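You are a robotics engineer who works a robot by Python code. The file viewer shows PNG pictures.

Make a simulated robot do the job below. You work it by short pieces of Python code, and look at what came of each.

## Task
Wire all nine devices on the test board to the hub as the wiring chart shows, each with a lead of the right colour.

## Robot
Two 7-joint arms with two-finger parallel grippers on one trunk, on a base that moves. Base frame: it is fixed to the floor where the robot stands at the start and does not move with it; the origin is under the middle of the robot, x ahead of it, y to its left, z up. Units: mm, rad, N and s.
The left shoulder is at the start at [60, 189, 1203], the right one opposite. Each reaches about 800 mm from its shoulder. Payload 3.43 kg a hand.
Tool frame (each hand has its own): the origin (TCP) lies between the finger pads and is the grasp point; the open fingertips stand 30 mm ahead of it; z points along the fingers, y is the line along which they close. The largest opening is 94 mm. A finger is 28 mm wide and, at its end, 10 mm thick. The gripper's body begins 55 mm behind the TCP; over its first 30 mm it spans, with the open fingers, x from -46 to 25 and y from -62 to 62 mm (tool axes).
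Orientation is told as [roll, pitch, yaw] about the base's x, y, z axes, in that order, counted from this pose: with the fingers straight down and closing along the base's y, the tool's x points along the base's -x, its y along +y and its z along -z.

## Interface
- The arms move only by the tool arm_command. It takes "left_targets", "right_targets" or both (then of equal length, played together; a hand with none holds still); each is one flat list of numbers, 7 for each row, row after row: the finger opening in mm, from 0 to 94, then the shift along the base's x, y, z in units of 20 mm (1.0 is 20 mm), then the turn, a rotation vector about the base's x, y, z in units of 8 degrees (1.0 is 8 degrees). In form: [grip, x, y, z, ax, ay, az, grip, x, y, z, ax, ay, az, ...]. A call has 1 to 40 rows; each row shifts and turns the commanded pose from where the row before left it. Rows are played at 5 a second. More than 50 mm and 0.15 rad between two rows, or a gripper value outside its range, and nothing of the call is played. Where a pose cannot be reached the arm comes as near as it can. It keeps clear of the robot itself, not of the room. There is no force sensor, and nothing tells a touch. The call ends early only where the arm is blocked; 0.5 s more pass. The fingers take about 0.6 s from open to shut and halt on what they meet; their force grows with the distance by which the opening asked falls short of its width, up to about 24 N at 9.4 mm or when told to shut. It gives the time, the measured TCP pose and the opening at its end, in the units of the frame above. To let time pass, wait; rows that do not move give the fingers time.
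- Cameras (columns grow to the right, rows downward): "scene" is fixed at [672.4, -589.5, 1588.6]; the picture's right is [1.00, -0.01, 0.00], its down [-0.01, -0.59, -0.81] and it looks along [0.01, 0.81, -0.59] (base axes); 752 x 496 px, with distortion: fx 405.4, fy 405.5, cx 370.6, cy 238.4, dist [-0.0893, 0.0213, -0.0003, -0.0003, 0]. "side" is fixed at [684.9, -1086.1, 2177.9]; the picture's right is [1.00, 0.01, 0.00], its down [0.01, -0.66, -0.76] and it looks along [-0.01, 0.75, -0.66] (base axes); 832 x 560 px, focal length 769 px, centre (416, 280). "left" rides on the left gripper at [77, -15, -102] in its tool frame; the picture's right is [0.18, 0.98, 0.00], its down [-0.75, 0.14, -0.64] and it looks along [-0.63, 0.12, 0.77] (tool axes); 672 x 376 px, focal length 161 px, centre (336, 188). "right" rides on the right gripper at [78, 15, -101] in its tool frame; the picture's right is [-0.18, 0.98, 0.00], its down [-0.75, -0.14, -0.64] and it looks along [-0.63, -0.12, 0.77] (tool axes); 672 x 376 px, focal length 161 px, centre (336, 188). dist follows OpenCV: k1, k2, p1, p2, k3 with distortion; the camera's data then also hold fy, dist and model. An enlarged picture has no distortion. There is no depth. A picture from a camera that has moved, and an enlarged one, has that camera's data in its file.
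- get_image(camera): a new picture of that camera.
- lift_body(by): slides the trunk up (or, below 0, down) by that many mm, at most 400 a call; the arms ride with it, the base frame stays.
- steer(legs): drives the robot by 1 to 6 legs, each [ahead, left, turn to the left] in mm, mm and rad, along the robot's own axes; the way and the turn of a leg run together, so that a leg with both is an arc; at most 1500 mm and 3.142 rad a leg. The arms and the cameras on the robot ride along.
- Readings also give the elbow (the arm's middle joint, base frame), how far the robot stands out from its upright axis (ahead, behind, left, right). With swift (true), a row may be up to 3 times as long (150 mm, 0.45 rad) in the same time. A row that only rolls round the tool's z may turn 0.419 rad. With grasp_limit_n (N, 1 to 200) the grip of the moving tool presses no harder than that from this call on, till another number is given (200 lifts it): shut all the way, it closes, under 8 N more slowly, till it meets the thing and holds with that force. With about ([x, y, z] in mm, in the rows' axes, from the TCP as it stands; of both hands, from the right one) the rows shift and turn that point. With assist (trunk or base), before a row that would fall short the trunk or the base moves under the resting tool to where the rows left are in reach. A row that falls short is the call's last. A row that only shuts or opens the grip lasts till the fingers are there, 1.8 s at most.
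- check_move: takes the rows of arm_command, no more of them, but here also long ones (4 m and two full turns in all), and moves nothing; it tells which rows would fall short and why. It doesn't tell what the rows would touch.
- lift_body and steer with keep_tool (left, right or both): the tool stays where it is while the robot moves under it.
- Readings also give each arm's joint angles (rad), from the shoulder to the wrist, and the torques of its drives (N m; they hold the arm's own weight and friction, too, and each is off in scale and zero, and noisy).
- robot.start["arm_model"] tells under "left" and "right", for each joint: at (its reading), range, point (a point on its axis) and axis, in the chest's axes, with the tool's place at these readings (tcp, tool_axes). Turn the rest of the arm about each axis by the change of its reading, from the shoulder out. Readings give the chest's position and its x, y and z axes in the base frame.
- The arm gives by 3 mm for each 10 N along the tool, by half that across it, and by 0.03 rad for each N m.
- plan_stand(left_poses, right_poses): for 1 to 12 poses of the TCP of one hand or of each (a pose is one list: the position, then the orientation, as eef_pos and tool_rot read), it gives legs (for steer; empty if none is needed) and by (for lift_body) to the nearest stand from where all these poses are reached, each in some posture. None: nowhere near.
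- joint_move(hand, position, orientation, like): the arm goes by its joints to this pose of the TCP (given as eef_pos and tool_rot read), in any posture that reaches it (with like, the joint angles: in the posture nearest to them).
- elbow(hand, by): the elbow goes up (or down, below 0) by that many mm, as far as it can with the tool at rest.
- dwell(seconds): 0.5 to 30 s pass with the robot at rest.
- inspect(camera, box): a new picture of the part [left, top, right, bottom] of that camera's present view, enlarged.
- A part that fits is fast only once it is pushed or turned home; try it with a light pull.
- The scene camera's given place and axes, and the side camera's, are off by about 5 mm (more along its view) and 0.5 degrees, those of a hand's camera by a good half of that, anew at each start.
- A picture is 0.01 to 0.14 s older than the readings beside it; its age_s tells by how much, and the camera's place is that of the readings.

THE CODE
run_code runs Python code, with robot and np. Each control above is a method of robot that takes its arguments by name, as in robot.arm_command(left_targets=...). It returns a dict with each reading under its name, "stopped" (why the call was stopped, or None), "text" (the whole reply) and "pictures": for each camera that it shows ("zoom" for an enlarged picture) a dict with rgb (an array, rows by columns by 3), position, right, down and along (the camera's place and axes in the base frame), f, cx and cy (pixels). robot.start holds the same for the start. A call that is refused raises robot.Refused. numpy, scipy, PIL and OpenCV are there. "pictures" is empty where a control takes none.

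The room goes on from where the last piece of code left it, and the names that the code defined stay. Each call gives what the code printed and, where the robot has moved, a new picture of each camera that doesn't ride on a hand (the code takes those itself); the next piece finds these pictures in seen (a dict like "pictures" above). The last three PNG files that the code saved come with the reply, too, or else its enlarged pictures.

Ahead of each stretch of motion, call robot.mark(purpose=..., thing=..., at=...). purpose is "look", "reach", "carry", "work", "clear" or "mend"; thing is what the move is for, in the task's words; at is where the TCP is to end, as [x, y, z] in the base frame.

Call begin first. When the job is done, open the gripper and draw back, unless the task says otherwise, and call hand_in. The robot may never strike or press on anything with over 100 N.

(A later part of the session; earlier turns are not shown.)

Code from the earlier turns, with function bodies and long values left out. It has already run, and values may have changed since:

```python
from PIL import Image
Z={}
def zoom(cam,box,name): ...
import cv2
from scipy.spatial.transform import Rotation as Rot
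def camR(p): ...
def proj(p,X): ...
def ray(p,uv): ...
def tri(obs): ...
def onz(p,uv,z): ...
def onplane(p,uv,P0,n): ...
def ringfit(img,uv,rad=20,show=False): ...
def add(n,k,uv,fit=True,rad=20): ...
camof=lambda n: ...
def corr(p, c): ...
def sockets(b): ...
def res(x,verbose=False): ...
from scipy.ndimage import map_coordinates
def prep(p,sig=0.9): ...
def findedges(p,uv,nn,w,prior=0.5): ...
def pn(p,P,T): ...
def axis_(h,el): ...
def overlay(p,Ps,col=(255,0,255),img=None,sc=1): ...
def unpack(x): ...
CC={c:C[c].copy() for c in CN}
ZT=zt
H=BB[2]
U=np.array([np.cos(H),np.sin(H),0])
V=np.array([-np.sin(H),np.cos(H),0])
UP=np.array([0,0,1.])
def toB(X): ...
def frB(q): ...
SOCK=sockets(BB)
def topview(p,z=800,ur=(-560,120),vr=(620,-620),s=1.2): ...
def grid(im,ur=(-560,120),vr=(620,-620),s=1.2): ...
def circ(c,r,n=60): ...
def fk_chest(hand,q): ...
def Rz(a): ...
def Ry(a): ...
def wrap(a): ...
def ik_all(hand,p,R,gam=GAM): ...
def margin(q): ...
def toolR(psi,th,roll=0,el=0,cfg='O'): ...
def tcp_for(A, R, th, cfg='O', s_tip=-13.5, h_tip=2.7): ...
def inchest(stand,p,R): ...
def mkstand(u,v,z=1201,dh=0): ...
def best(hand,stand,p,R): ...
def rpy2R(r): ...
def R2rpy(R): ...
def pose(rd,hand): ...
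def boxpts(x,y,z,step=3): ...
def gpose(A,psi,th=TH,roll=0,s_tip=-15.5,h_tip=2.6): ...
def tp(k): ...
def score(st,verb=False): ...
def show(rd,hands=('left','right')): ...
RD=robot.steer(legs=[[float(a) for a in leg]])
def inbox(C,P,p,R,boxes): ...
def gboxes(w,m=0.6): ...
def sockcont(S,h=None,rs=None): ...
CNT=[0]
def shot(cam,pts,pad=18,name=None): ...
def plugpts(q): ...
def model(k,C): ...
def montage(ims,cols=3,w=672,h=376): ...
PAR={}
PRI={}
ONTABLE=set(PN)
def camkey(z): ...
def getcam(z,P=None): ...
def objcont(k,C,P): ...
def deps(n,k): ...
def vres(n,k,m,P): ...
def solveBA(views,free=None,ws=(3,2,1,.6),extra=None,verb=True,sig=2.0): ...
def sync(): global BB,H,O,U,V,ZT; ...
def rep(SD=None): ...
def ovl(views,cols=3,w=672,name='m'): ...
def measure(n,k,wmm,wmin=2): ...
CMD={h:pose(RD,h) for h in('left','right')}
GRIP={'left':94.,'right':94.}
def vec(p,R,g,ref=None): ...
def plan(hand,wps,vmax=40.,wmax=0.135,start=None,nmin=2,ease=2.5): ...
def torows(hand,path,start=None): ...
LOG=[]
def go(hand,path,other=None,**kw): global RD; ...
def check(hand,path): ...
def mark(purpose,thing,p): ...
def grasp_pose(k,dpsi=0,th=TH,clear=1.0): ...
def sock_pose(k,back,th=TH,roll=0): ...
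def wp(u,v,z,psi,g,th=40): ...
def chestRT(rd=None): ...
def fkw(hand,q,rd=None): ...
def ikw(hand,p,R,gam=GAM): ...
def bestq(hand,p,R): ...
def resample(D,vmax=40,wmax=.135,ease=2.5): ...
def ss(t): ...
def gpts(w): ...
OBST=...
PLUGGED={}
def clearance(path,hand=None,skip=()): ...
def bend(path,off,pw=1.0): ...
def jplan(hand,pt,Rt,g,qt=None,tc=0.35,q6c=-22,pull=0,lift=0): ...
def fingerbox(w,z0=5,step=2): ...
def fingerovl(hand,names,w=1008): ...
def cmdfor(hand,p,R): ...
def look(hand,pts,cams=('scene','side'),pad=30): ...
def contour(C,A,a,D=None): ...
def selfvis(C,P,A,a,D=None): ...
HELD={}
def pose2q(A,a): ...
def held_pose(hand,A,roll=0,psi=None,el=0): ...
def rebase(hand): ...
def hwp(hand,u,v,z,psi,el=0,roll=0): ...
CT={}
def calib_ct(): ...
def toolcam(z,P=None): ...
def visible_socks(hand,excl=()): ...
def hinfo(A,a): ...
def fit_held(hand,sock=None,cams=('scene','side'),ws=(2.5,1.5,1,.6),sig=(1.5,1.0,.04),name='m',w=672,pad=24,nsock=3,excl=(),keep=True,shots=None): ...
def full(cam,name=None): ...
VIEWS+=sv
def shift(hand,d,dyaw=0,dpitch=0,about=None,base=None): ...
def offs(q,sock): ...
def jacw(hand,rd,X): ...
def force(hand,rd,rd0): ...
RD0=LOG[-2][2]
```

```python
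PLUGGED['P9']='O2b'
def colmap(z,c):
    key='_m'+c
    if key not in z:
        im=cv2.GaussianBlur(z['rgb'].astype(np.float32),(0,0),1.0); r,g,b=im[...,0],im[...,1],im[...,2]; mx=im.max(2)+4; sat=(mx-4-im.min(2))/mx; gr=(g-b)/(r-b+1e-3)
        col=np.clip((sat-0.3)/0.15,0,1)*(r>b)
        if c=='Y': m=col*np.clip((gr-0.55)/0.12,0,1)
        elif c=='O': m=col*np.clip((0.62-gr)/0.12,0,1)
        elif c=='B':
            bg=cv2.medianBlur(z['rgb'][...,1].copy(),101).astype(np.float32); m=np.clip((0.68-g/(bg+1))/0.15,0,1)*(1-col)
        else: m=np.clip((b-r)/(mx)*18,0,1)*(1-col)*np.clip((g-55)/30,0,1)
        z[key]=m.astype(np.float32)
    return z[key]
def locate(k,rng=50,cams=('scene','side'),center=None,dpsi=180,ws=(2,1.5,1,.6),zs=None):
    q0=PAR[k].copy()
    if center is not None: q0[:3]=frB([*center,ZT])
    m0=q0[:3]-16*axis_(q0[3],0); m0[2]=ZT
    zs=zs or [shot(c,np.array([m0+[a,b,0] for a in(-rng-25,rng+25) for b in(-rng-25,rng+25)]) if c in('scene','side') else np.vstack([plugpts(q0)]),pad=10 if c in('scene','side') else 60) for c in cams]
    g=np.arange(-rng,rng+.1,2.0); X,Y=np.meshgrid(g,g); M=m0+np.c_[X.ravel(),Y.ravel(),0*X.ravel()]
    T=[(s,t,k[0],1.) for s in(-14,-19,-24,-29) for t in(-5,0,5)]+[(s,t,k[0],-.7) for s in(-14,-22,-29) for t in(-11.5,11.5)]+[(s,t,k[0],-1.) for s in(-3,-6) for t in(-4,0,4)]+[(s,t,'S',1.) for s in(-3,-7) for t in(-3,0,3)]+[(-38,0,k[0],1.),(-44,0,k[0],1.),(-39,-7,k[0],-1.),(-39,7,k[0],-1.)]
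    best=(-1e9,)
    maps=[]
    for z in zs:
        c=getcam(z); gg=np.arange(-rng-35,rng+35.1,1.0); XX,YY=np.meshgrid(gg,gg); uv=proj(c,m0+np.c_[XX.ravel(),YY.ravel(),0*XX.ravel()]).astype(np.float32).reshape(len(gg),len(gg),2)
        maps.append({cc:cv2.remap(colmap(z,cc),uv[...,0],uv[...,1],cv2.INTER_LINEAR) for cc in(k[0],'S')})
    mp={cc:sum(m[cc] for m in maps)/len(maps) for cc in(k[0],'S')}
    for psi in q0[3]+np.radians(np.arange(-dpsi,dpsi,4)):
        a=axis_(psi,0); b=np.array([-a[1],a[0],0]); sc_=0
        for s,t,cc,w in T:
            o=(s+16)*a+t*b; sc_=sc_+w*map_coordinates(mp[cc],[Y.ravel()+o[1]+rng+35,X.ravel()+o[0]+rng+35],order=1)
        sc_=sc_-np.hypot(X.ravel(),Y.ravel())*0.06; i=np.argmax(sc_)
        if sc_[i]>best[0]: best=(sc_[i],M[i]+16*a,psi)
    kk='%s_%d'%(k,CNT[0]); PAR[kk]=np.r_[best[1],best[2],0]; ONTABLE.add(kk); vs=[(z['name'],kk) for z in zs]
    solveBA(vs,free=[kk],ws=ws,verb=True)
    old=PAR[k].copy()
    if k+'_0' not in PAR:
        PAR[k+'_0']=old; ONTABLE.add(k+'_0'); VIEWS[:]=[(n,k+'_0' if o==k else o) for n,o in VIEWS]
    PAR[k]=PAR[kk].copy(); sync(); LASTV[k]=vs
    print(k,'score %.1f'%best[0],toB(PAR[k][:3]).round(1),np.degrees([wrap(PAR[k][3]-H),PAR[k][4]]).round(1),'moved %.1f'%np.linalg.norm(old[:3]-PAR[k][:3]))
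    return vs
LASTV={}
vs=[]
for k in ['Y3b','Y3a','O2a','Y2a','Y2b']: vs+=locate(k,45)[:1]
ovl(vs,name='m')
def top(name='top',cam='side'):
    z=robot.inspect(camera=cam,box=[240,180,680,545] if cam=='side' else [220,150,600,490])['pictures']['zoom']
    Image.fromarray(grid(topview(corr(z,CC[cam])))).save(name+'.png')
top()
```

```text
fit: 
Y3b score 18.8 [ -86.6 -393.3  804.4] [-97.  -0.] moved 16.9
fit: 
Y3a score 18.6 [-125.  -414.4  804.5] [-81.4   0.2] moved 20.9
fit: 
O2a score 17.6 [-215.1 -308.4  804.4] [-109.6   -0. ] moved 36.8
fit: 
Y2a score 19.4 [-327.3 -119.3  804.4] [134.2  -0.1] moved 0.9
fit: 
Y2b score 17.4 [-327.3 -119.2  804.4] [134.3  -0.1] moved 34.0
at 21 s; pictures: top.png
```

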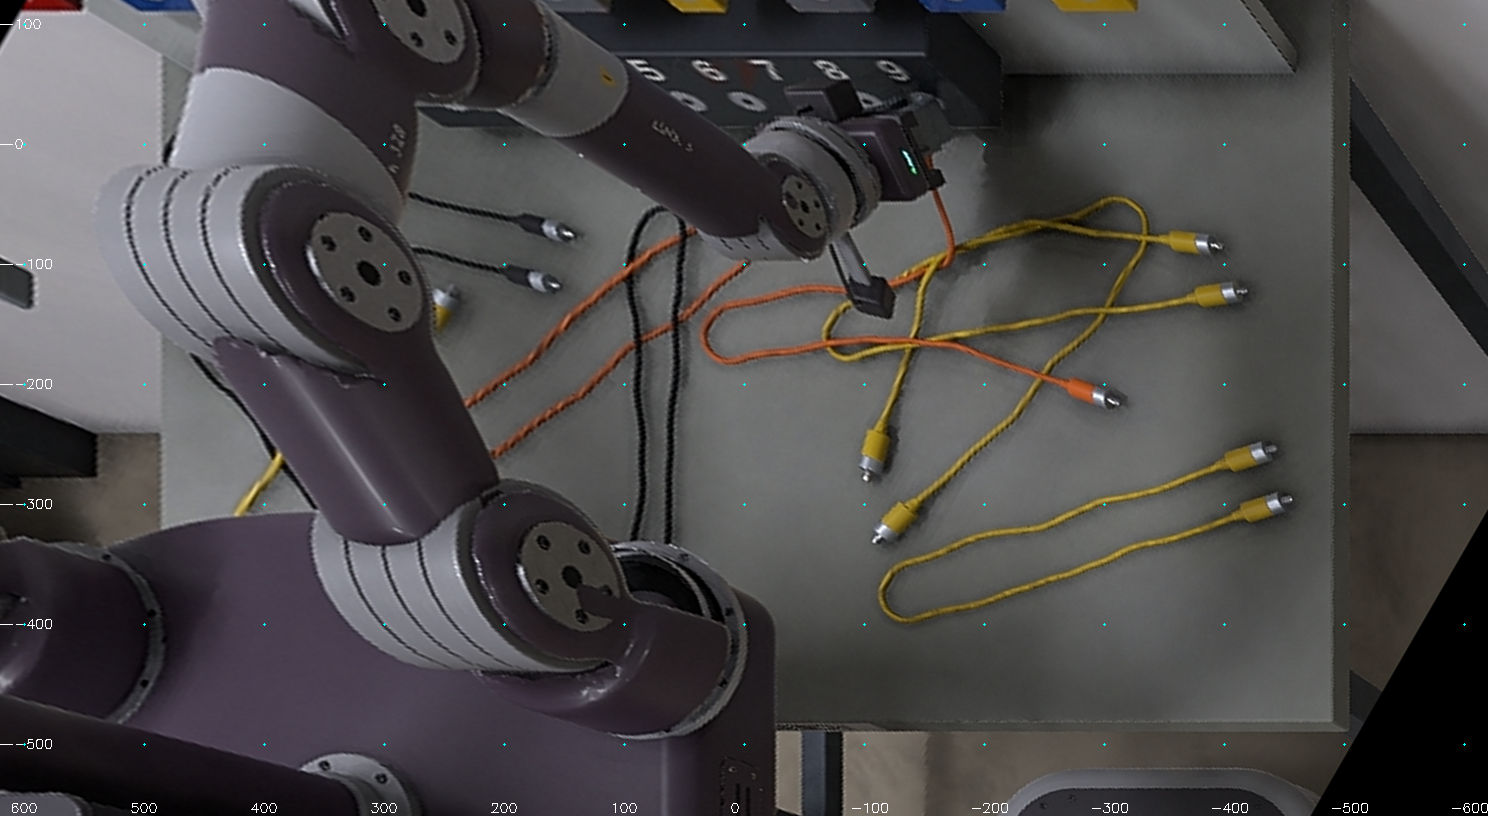

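View /workdir/runs/start0/m.png

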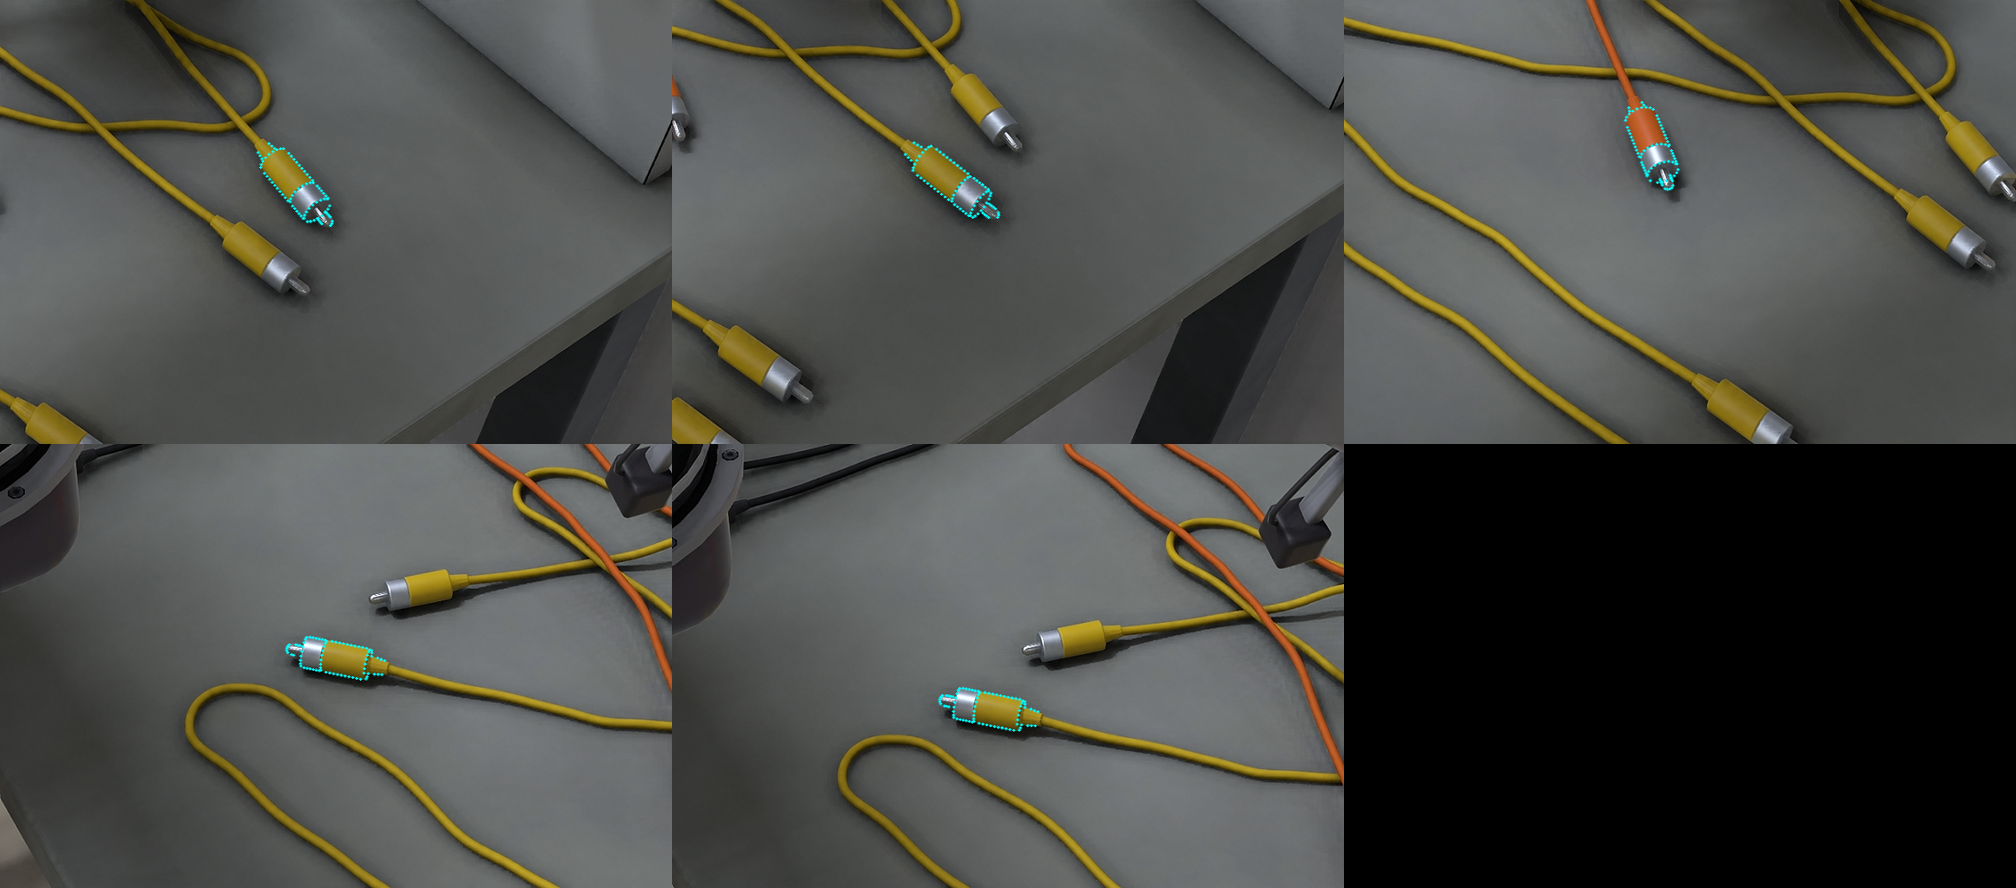

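```python
locate('Y2b',20,center=(-262,-105))
def gpts(w):
    h=w/2; P=[boxpts((-14,14),(h,h+10),(5,30),7),boxpts((-14,14),(-h-10,-h),(5,30),7),boxpts((-15,15),(h,h+16),(-55,5),10),boxpts((-15,15),(-h-16,-h),(-55,5),10)]
    B=[boxpts((-25,25),(-51,51),(-100,-55),10),boxpts((-46,-25),(-20,20),(-105,-62),10),boxpts((70,103),(-35,35),(-125,-92),11)]
    t=np.linspace(0,2*np.pi,16,endpoint=False)
    for z,r in[(-105,40),(-130,40),(-160,36),(-190,45),(-215,45),(-240,35)]: B.append(np.c_[r*np.cos(t),r*np.sin(t),t*0+z])
    return np.vstack(P),np.vstack(B)
OBST['table'][1][2]=797.0
for dps,th in [(0,40),(8,40),(12,40),(8,35),(12,35)]:
    pg,Rg=grasp_pose('Y3b',np.radians(dps),np.radians(th)); print(dps,th,clearance([(pg,Rg,30),(pg+[0,0,35],Rg,30)]))
z=shot('scene',frB(np.array([[-230,-420,800],[0,-420,800],[-200,-30,800],[0,-100,880]])),pad=5); Image.fromarray(cv2.resize(z['rgb'],None,fx=2,fy=2,interpolation=cv2.INTER_CUBIC)).save('v.png')
```

```text
fit: 
Y2b score 18.7 [-274.2 -108.5  804.4] [164.8  -0.1] moved 54.2
0 40 finger-table 1@0; body-plugP9 3@0; body-horn 12@1; body-dev7 18@0; body-dev8 21@1; of 2
8 40 finger-table 1@0; body-plugP9 7@0; body-horn 30@1; body-dev8 30@1; body-table 37@0; of 2
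12 40 finger-table 1@0; body-plugP9 19@0; body-dev8 34@1; body-table 37@0; body-horn 41@1; of 2
8 35 finger-table 1@0; body-plugP9 14@0; body-dev8 30@1; body-horn 34@1; body-dev9 37@1; of 2
12 35 finger-table 1@0; body-plugP9 21@0; body-dev8 33@1; body-dev9 40@1; body-horn 42@0; of 2
at 21 s; pictures: v.png
```

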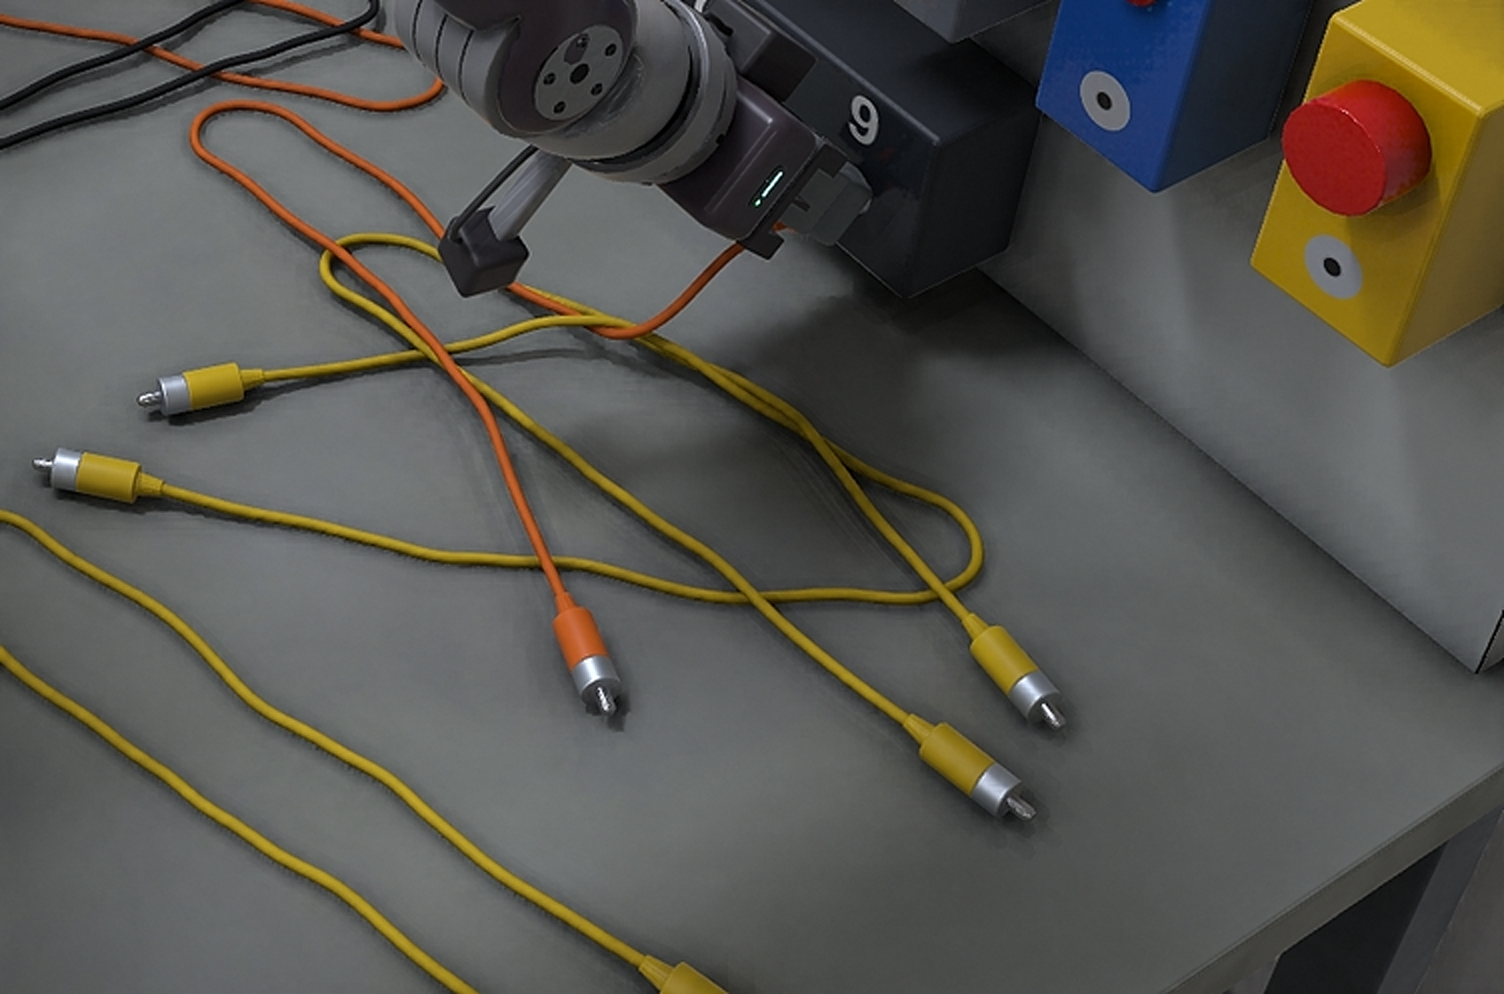

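```python
def release_path(hand,wps,opn=27,back=40):
    p,R=CMD[hand]; first=[(p,R,float(opn))]
    return first+plan(hand,[(p-back*R[:,2],R,opn)]+wps,start=first[0])
def hover(k,dpsi=0,th=40,g=32,h=35):
    pg,Rg=grasp_pose(k,np.radians(dpsi),np.radians(th)); return (pg+[0,0,h],Rg,g)
def sync_cmd(hand):
    """take the measured pose as the start of the next long path"""
    CMD[hand]=pose(RD,hand)
hv=hover('Y3b',10,38)
path=release_path('right',[wp(-92,-290,915,-45,30,41),hv])
print(clearance(path[3:])); print(check('right',path))
for q in path: print(toB(q[0]).round(),np.degrees(R2rpy(q[1])-[0,0,H]).round())
```

```text
body-plugP9 27@12; finger-plugP9 29@0; body-dev8 32@12; body-horn 35@12; finger-table 36@12; of 13
every row is in reach
[ -39. -191.  879.] [ -0. -47.   0.]
[ -45. -191.  884.] [ -0. -47.   0.]
[ -62. -191.  901.] [ -0. -47.   0.]
[ -79. -205.  910.] [ -0. -46.  -5.]
[ -84. -222.  912.] [ -0. -45. -13.]
[ -87. -238.  913.] [ -0. -44. -20.]
[ -90. -255.  914.] [ -0. -43. -28.]
[ -91. -271.  915.] [ -0. -42. -35.]
[ -92. -286.  915.] [ -0. -41. -43.]
[ -92. -300.  914.] [  0. -40. -51.]
[ -92. -314.  909.] [ -0. -40. -58.]
[ -91. -327.  900.] [  0. -39. -66.]
[ -89. -339.  889.] [  0. -39. -73.]
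[ -87. -351.  876.] [ -0. -38. -81.]
[ -85. -357.  868.] [  0. -38. -86.]
[ -84. -360.  865.] [  0. -38. -87.]
at 21 s; pictures: scene, side
```

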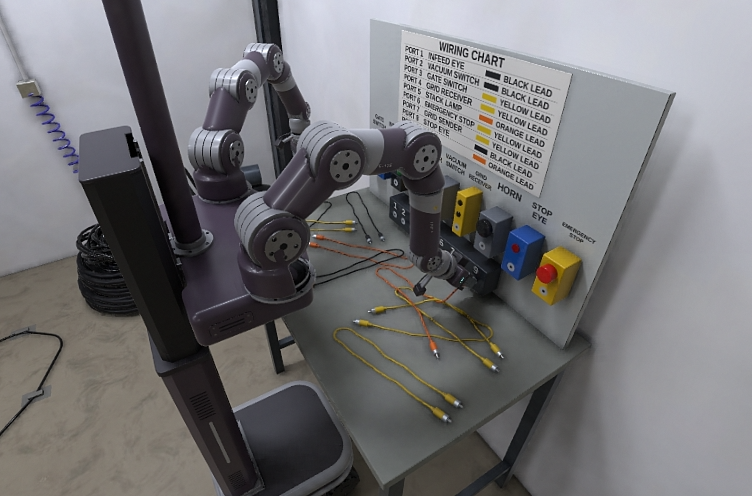

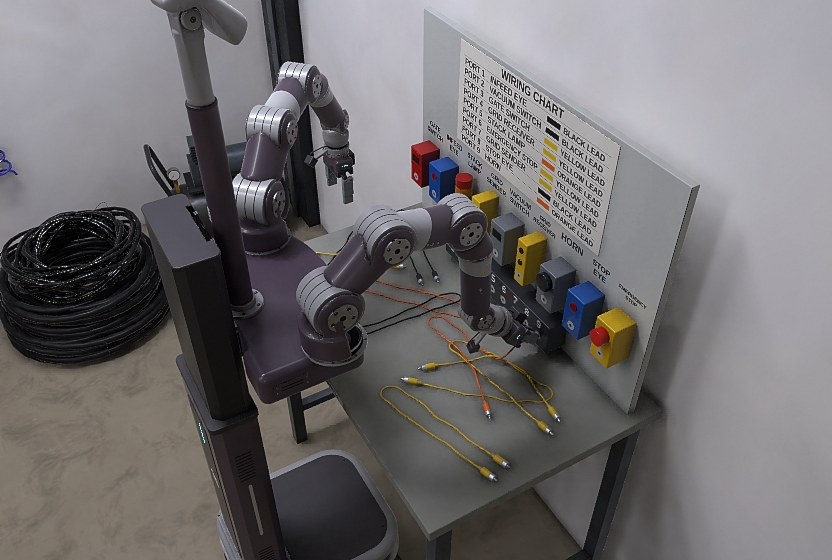

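```python
def let_go(hand,thing,opn=27,back=40):
    p,R=CMD[hand]; mark('clear',thing,p-back*R[:,2])
    return go(hand,[(p,R,float(opn))]+[(p-back*f*R[:,2],R,float(opn)) for f in(.2,.6,1)])
def seated(socks,cams=('scene','side'),name='m',extra=()):
    vs=[]
    for s in socks:
        k='S_'+s; PAR[k]=np.r_[SOCK[s],H,0]; PRI[k]=(PAR[k].copy(),np.array([3,3,1,.05,.05])); v=[(shot(c,plugpts(PAR[k]))['name'],k) for c in cams]
        def pri(P): d=P[k][:3]-SOCK[s]; return np.array([d@V/.4,d[2]/.4])
        solveBA(v,free=[k],ws=(1.5,1,.6),extra=[(pri,[k])],verb=2); q=PAR[k]
        print(s,'collar offset',offs(q,s).round(1),'yaw,pitch',np.degrees([wrap(q[3]-H),q[4]]).round(1)); vs+=v
    ovl(vs+list(extra),name=name,cols=3)
let_go('right','orange lead')
path=plan('right',[wp(-92,-290,915,-45,30,41),hv]); mark('reach','yellow lead',hv[0]-[0,0,35]); go('right',path)
vs=locate('Y3b',12,cams=('right','scene','side'),dpsi=20)
seated(['P9'],extra=vs)
```

```text
right 4 rows t=22.2 at [ -68.6 -192.5  906.2] err [ 0.2 -1.   0.2] rot [-0.2  0.1  0.2] grip 26.7 q [  1.  39.  43.  98.  -1. -46.  -0.] chest 1203  right joints allow a turn about the tool's z of: [2.967, -2.967]
right 14 rows t=25.7 at [ -81.2 -360.8  865.5] err [ 2.8 -1.3  0.2] rot [-0.2  0.3 -0.3] grip 31.9 q [  6.  65.  13.  81. 108. -40. -34.] chest 1203  right joints allow a turn about the tool's z of: [3.84, -2.443]
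fit: 
Y3b score 12.9 [ -86.3 -393.1  804.2] [-97.2   0.3] moved 0.4
fit: s189/S_P9:0,-1.0 d190/S_P9:0,-1.0
P9 collar offset [0. 0. 0.] yaw,pitch [0. 0.]
at 26 s; pictures: scene, side
```

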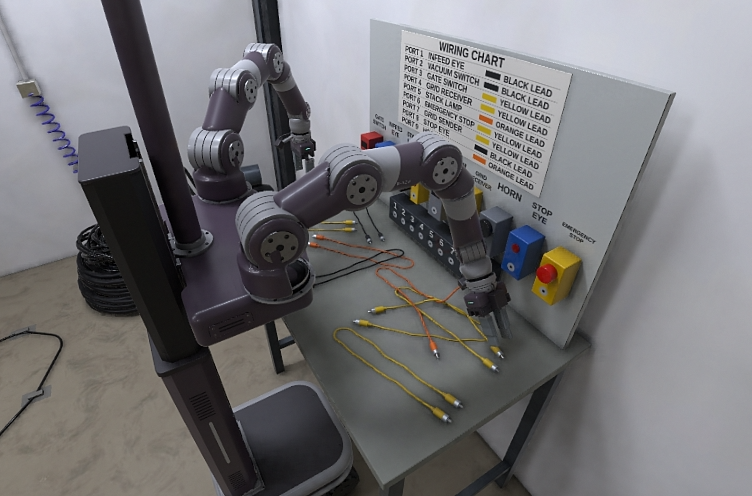

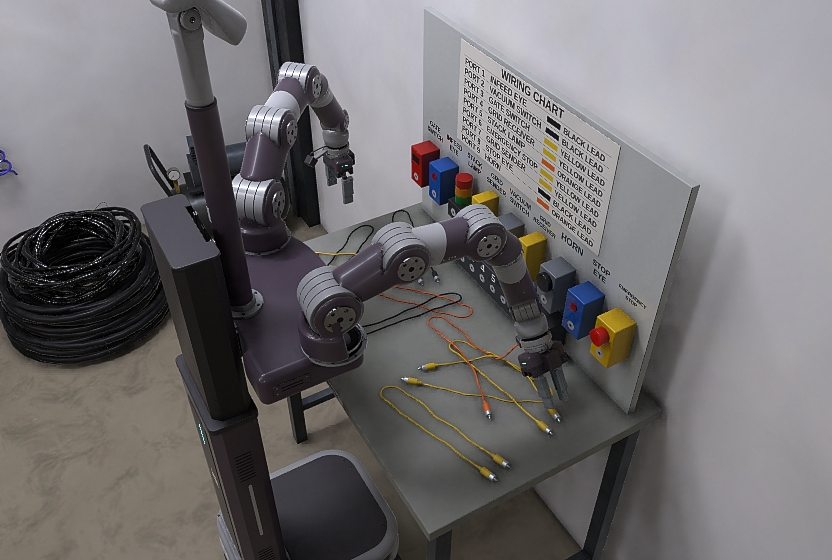

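View /workdir/runs/start0/m.png

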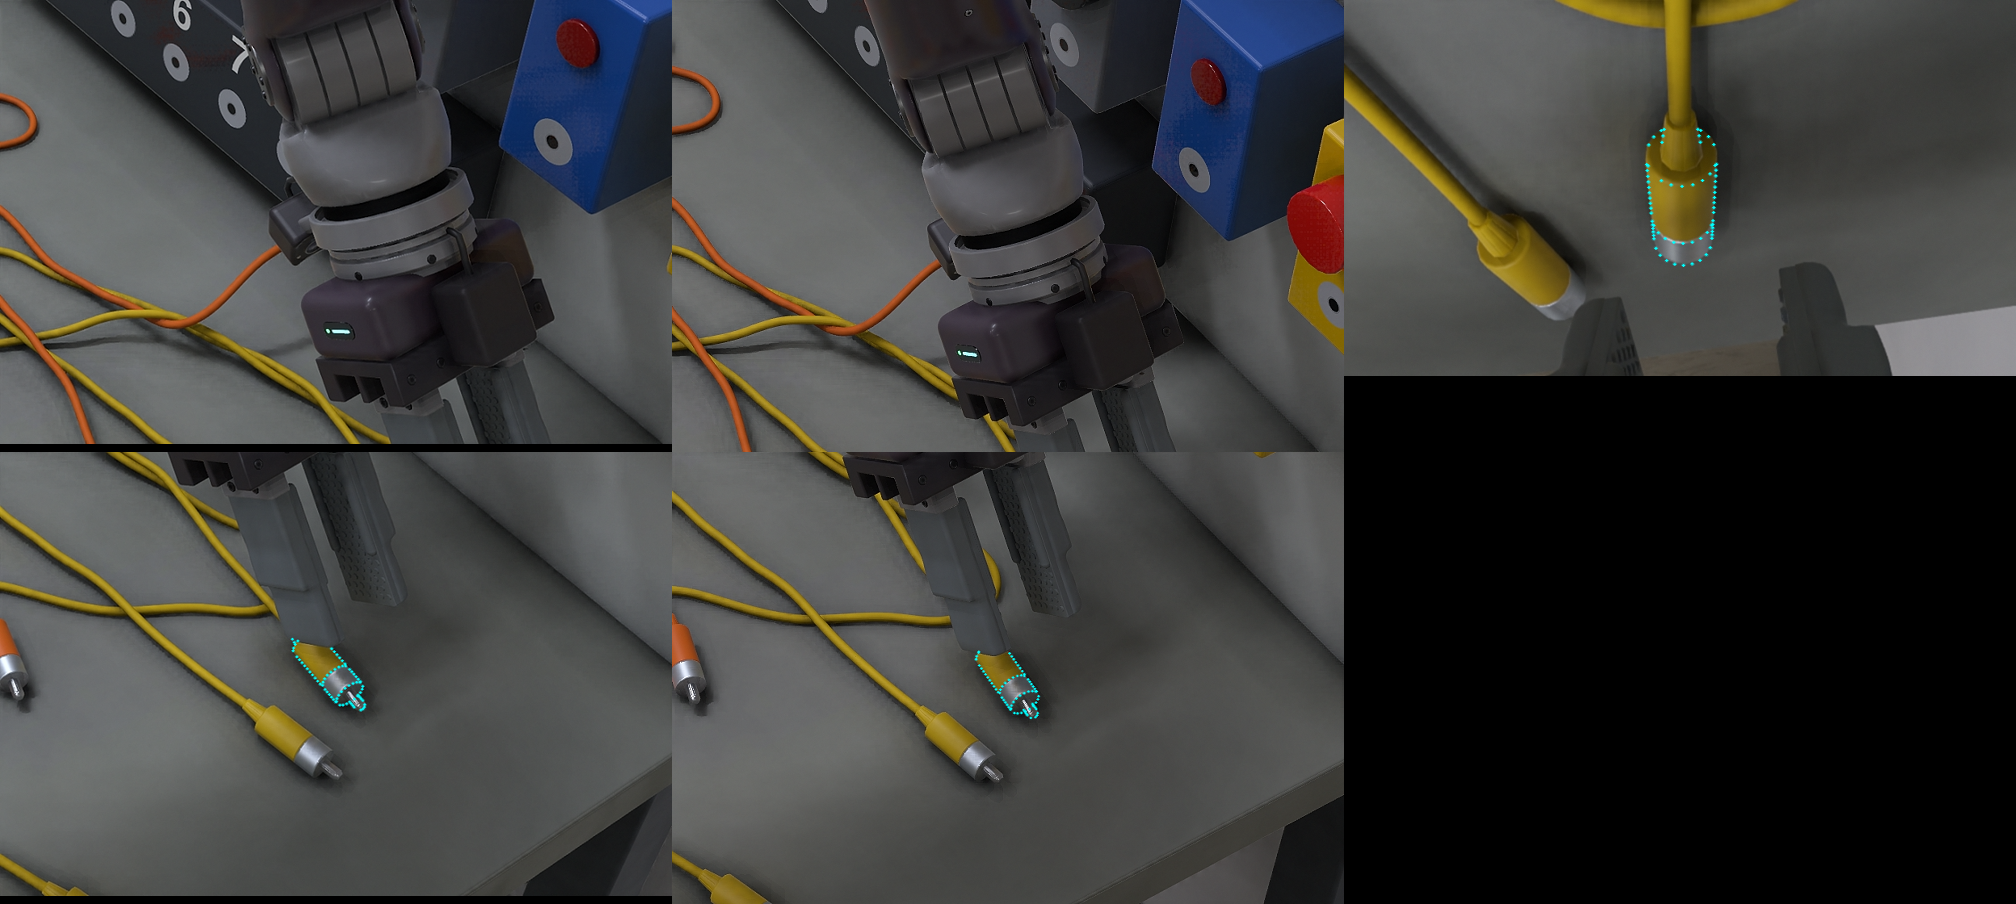

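```python
def grab(hand,k,thing,dpsi=0,th=40,clear=0.6,lat=0,ax=0,cams=('scene','side')):
    z=Z[LASTV[k][0][0]]; pm,Rm=toolcam(z) if z['cam']==hand and z['t']==RD['time_s'] else pose(RD,hand)
    pg,Rg=grasp_pose(k,np.radians(dpsi),np.radians(th),clear); a=axis_(PAR[k][3]+np.radians(dpsi),0); pg=pg+lat*np.cross(UP,a)+ax*a
    pc,Rc=CMD[hand]; pt=pg+(pc-pm); Rt=Rg@Rm.T@Rc
    print('correction',np.array([(pg-pm)@U,(pg-pm)@V,(pg-pm)[2]]).round(1))
    path=plan(hand,[(pc+(pt-pc)*[1,1,.45],Rt,GRIP[hand]),(pt,Rt,GRIP[hand])],vmax=14,ease=1.5)
    mark('reach',thing,pg); go(hand,path+[(pt,Rt,0)])
    z=shot(hand,plugpts(PAR[k])); p,R=toolcam(z); th_=np.radians(th)
    A=PAR[k][:3]-24.5*axis_(*PAR[k][3:])+24.5*a; A[2]=PAR[k][2]; al=R.T@axis_(PAR[k][3]+np.radians(dpsi),PAR[k][4]); al[1]=0; al/=np.linalg.norm(al)
    HELD[hand]=(R.T@(A-p)*[1,0,1],al)
    return fit_held(hand,cams=cams)
q=grab('right','Y3b','yellow lead',10,38)
```

```text
correction [ -1.1   0.5 -34.6]
right 5 rows t=27.2 at [ -85.  -359.1  833.2] err [ 0.2 -0.1  2.5] rot [-0.2  0.2 -0.1] grip 13.7 q [  6.  70.  14.  77. 105. -39. -31.] chest 1203  right joints allow a turn about the tool's z of: [4.014, -2.443]
fit: r192/H12:36,0.4 s193/H12:35,0.4 d194/H12:42,0.2
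held: theta 37.9 s_tip -14.9 h_tip 3.4 y 0.2 yaw -0.0 | was theta 37.8 s_tip -16.1 h_tip 2.9 y 0.0 yaw 0.0 | sd [0.19 0.36 0.44] [0.3 0.6] cam [ 0.2  0.2 -0. ] [-0.2  0.3  0. ] tool-read [-0.8  0.2 -2.5]
at 28 s; pictures: scene, side
```

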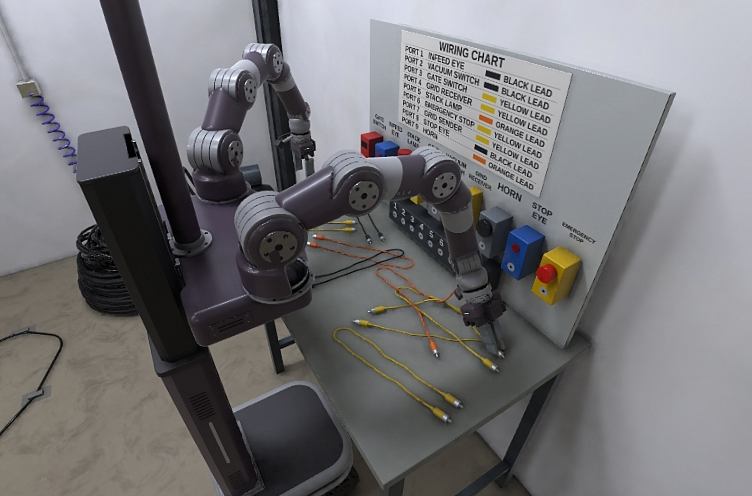

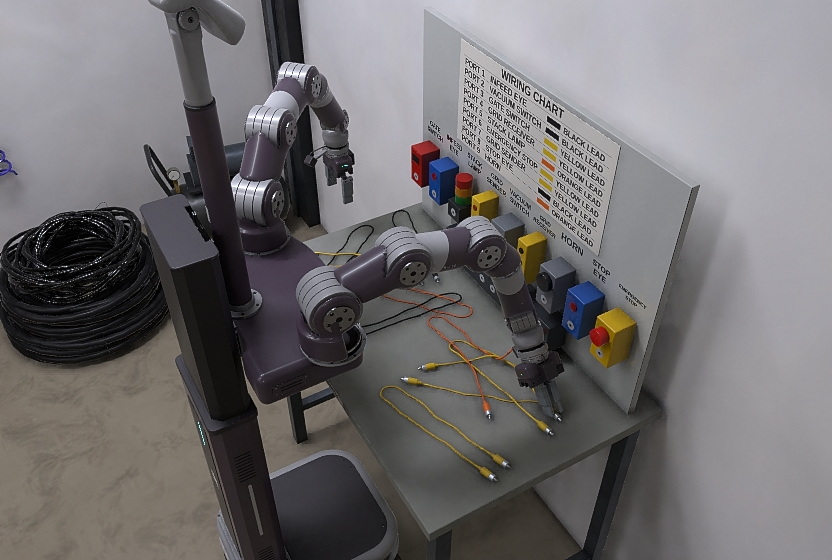

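View /workdir/runs/start0/m.png

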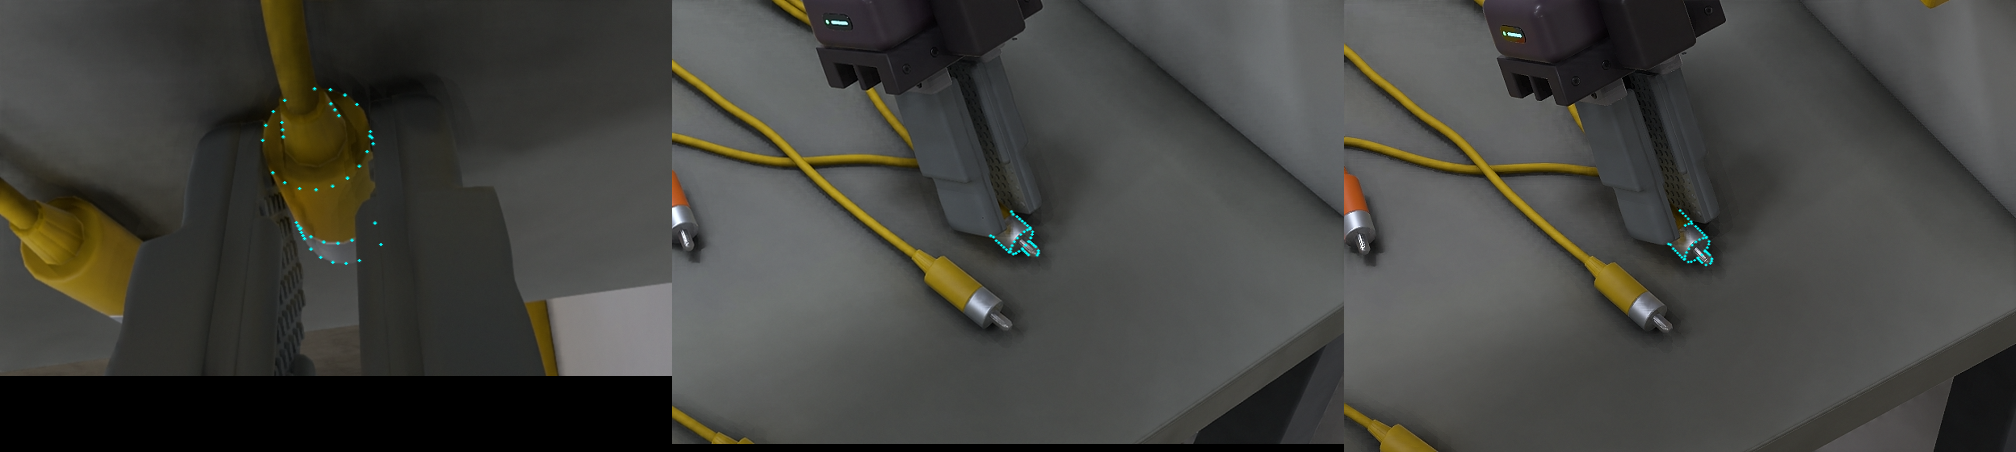

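```python
def carry(hand,sock,wps,thing,back=16,lift=28,dry=False,roll=0,pre=38):
    p,R=HELD[hand+'_tool']; CMD[hand]=(p,R); rl=np.radians(roll)
    end=held_pose(hand,SOCK[sock]-back*U,rl); near=held_pose(hand,SOCK[sock]-(back+pre*.6)*U+UP*.5,rl)
    path=plan(hand,[(p+[0,0,lift],R,0)]+wps+[(*near,0),(*end,0)])
    print(clearance(path[1:])); t=check(hand,path+[(*held_pose(hand,SOCK[sock]+8*U,rl),0)]); print(t)
    if dry or 'every row' not in t: return path
    mark('carry',thing,held_pose(hand,SOCK[sock],rl)[0]); go(hand,path)
    global RD0; RD0=RD
    q=fit_held(hand,sock,sig=(.5,.6,.02),excl=(sock,)); pt=HELD[hand+'_tool'][0]-CMD[hand][0]; print('track',np.array([pt@U,pt@V,pt[2]]).round(1))
    return q
q=carry('right','P6',[hwp('right',-110,-330,885,-55),hwp('right',-115,-190,900,-18),hwp('right',-80,-75,868,-2)],'yellow lead to hub port 6')
```

```text
finger-hub 20@15; body-plugP9 27@0; finger-table 33@0; body-dev8 34@0; body-horn 38@0; of 16
every row is in reach
right 17 rows t=33.7 at [-48.4 -49.  877.5] err [ 0.9 -0.8 -1.8] rot [-0.1  0.2 -0. ] grip 13.5 q [-22.  48.  34.  85.  30. -26. -10.] chest 1203  right joints allow a turn about the tool's z of: [4.363, -2.793]
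fit: r195/H13:36,0.5 s196/H13:14,0.4 d197/H13:13,0.3 r198/P5:60,0.3 r199/P4:60,0.4 r200/P8:60,0.4 r195/P6:10,0.2
held: theta 37.6 s_tip -14.9 h_tip 3.5 y -0.2 yaw -0.6 | was theta 37.9 s_tip -14.9 h_tip 3.4 y 0.2 yaw -0.0 | sd [0.32 0.2  0.25] [0.3 0.5] cam [-0.7  0.6 -0.2] [-0.8 -1.   0.9] tool-read [-0.3 -0.   0.6]
collar from P6: u -15.3 v -1.24 z -1.18; yaw -0.7 pitch 0.3
track [ 0.6 -0.8 -1.2]
at 35 s; pictures: scene, side
```

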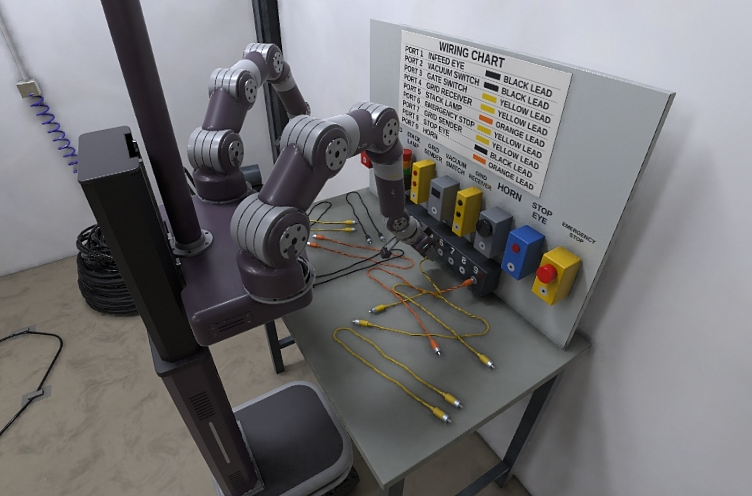

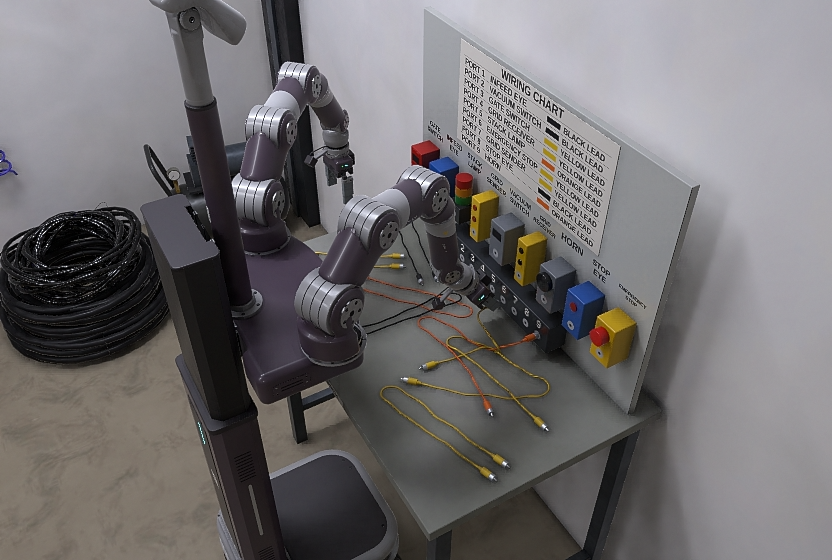

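View /workdir/runs/start0/m.png

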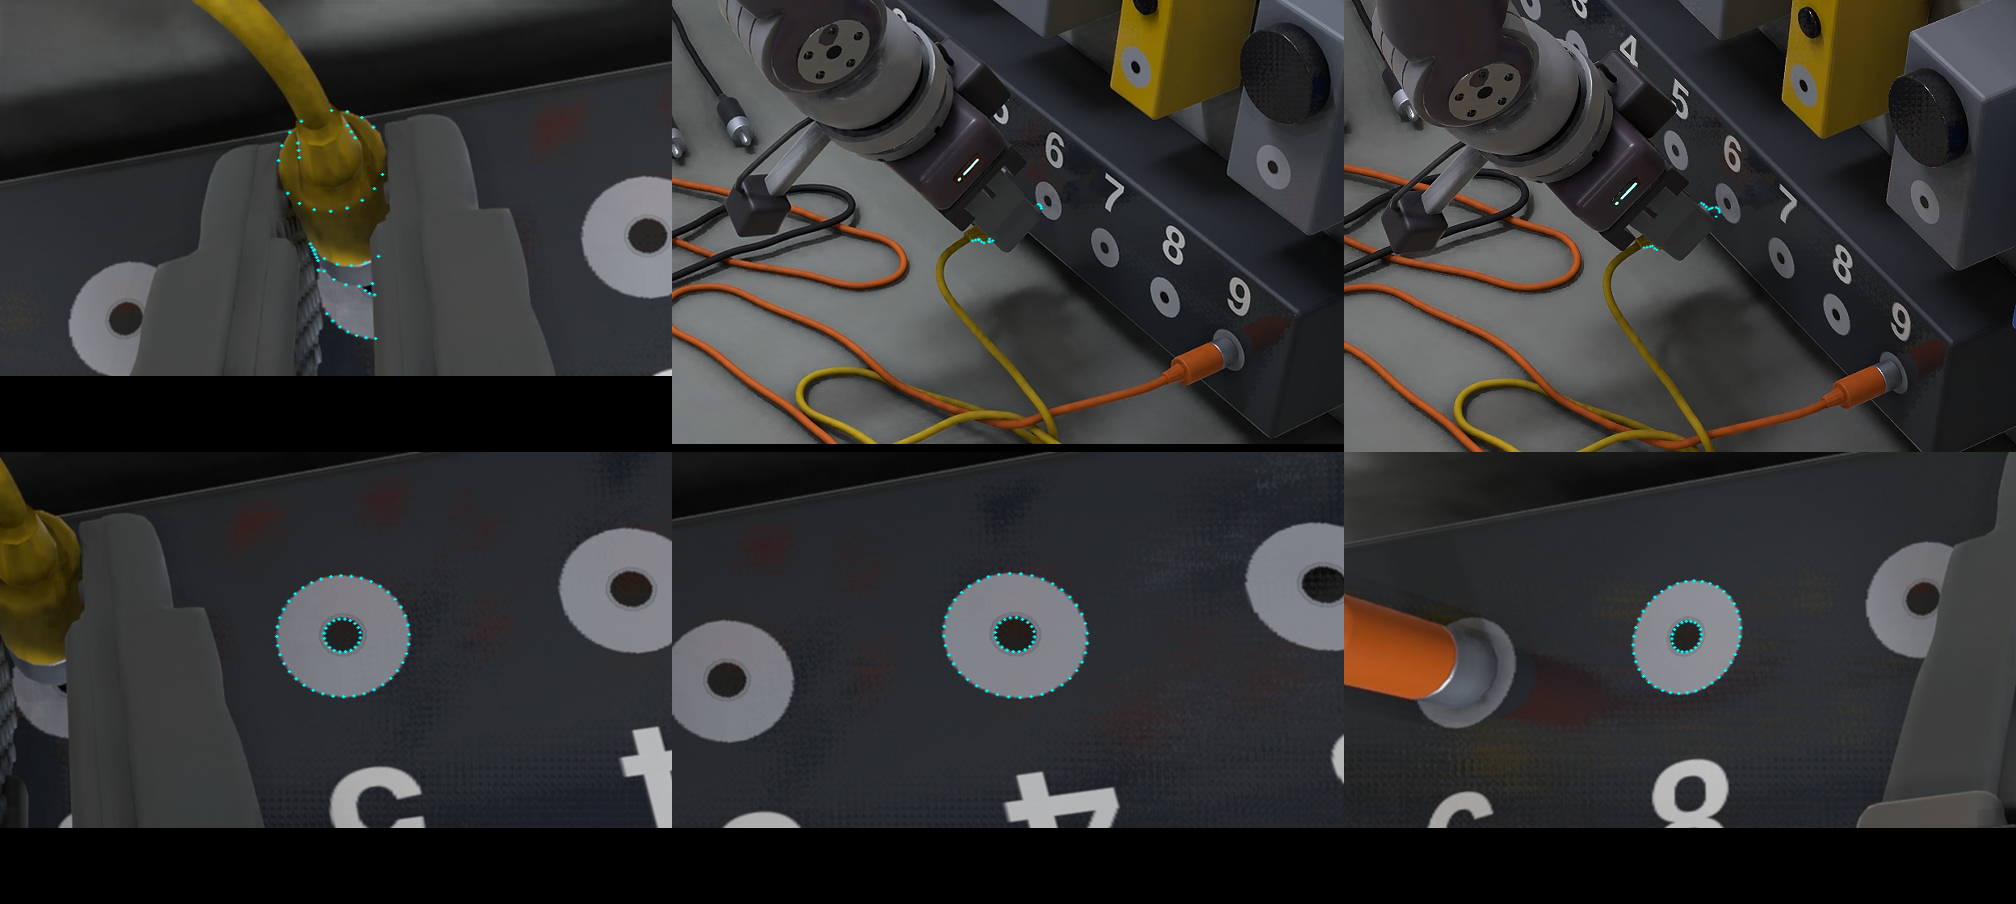

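```python
calib_ct(); print(CT['right'][2:])
byt={z['t']:z for z in Z.values() if z.get('cam')=='right'}
off=np.zeros(3)
def uvz(d): return np.array([d@U,d@V,d[2]])
for h,c,rd in LOG:
    t=rd['time_s']
    if t in byt:
        z=byt[t]; p,R=toolcam(z); cz=corr(z,CC['right']); p2=cz['position']+camR(cz).T@CT['right'][0]
        print(t,'cam',uvz(p-c[0]-off).round(1),'rawcam',uvz(p2-c[0]-off).round(1),'read',uvz(pose(rd,h)[0]-c[0]-off).round(1),'fk',uvz(fkw(h,rd[h+'_joint angles'],rd)[0]-p).round(1),np.degrees(Rot.from_matrix(R@c[1].T).as_rotvec()).round(2))
    if t==10.3: off=off+c[0]-pose(rd,h)[0]
    if t==27.2: off=off+c[0]-toolcam(Z['r192'])[0]
```

```text
(array([0.933, 0.917, 0.554]), 13)
8.5 cam [-2.8  0.3  2.2] rawcam [-2.8  0.3  2.4] read [-2.   0.2  1.3] fk [-1.1 -0.7 -1. ] [-0.23 -0.11  0.21]
10.3 cam [-3.  -1.5  3.5] rawcam [-2.7 -1.6  3.7] read [-3.1 -0.4  2.6] fk [ 0.3 -0.7 -0.5] [-0.31 -0.11  0.17]
14.6 cam [-2.6 -1.4  0.9] rawcam [-2.7 -1.6  0.8] read [-1.9 -0.4  1. ] fk [-0.5  0.3 -0.3] [-0.5   0.17 -0.01]
15.9 cam [-1.  -1.3  2.3] rawcam [-0.4 -0.2  2. ] read [-0.4 -0.9  3.4] fk [-0.3 -0.1  0.1] [-0.32  0.08 -0.19]
17.7 cam [-7.1 -1.2  2.5] rawcam [-6.3 -0.1  1.7] read [-7.5 -1.5  2.3] fk [-0.6  0.3  1.4] [-0.57  0.47 -0.15]
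19.0 cam [-9.4 -1.2  2.3] rawcam [-9.1 -0.5  1.9] read [-8.6 -0.5  2.3] fk [-0.5 -0.7  0.5] [-0.65  0.61 -0.18]
19.4 cam [-11.8  -1.2   2.4] rawcam [-11.6  -0.1   2.7] read [-11.   -0.5   2.3] fk [-0.  -2.   1.8] [-0.77  0.66 -0.18]
20.4 cam [-0.4 -1.3  1.8] rawcam [0.2 0.2 1.8] read [ 0.6 -0.6  1.8] fk [-1.7 -1.7  0.1] [-0.3   0.03 -0.09]
25.7 cam [-1.8 -1.   2.6] rawcam [-1.8 -1.   2.6] read [-0.2 -1.6  2.8] fk [-2.4 -0.4  0.7] [-0.09  0.3  -0.29]
27.2 cam [-3.9 -0.5  3.4] rawcam [-4.1 -0.5  3.2] read [-2.9 -0.5  5.2] fk [-0.5 -1.5  2.3] [-0.18  0.26 -0.16]
33.7 cam [-3.  -1.6  2.8] rawcam [-2.9 -0.8  2.2] read [-3.  -1.3  1.5] fk [-2.6 -1.3  0.8] [ 0.03  0.01 -0.09]
at 35 s; pictures: none, as the robot has not moved
```

```python
CMD['right']=(CMD['right'][0]+1.3*U-0.3*V-1.5*UP,CMD['right'][1])
def push(hand,sock,q,thing,over=10,bias=(0,0)):
    o=offs(q,sock); tip=offs(np.r_[q[:3]+7*axis_(*q[3:])],sock); lat=-V*(o[1]-bias[0])-UP*(o[2]-bias[1]); dy=-wrap(q[3]-H); dp=-q[4]
    mark('work',thing,HELD[hand+'_tool'][0]+lat-U*o[0])
    us=[min(o[0]+2,-13.5),-11,-7.5,-3.5,1,5,over-1.5,over]
    go(hand,[(*shift(hand,lat+U*(u-o[0]),dy,dp,q[:3]+CMD[hand][0]-HELD[hand+'_tool'][0]),0) for u in us])
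    print('force',force(hand,RD,RD0))
    return fit_held(hand,sock,sig=(1.0,.8,.03),excl=(sock,))
def pull(hand,sock,d):
    go(hand,[(*shift(hand,-U*d*f),0) for f in(.4,.8,1)]); print('force',force(hand,RD,RD0))
    return fit_held(hand,sock,sig=(1.0,.8,.03),excl=(sock,),cams=(),name='m2')
def carry(hand,sock,wps,thing,back=16,lift=28,dry=False,roll=0,pre=38,excl=()):
    global RD0
    p,R=CMD[hand]; rl=np.radians(roll)
    end=held_pose(hand,SOCK[sock]-back*U,rl); near=held_pose(hand,SOCK[sock]-(back+pre*.6)*U+UP*.5,rl)
    path=plan(hand,[(p+[0,0,lift],R,0)]+wps+[(*near,0),(*end,0)])
    print(clearance(path[1:])); t=check(hand,path+[(*held_pose(hand,SOCK[sock]+8*U,rl),0)]); print(t)
    if dry or 'every row' not in t: return path
    mark('carry',thing,held_pose(hand,SOCK[sock],rl)[0]); go(hand,path); RD0=RD
    q=fit_held(hand,sock,sig=(.5,.6,.02),excl=(sock,)+tuple(excl)); print('track',uvz(HELD[hand+'_tool'][0]-CMD[hand][0]).round(1))
    return q
q=push('right','P6',q,'yellow lead into hub port 6',over=9.5)
```

```text
right 8 rows t=36.5 at [-31.1 -48.6 878.6] err [-8.1 -0.9 -0.6] rot [-0.3  1.3  0. ] grip 13.5 q [-20.  50.  31.  82.  32. -21. -14.] chest 1202  right joints allow a turn about the tool's z of: [4.887, -2.793]
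force [19.6 -0.3 -5.1]
fit: r201/H14:35,1.3 s202/H14:13,0.7 d203/H14:9,0.5 r204/P5:60,0.3 r205/P7:51,0.4 r206/P4:60,0.4 r201/P6:5,0.3
held: theta 35.0 s_tip -14.6 h_tip 4.1 y 0.3 yaw -0.2 | was theta 37.6 s_tip -14.9 h_tip 3.5 y -0.2 yaw -0.6 | sd [0.43 0.27 0.36] [0.4 0.7] cam [-0.9  0.2  0.1] [-0.4 -1.   0. ] tool-read [-1.3 -0.2  0.8]
collar from P6: u -0.1 v -0.10 z -0.85; yaw 0.3 pitch 1.2
at 37 s; pictures: scene, side
```

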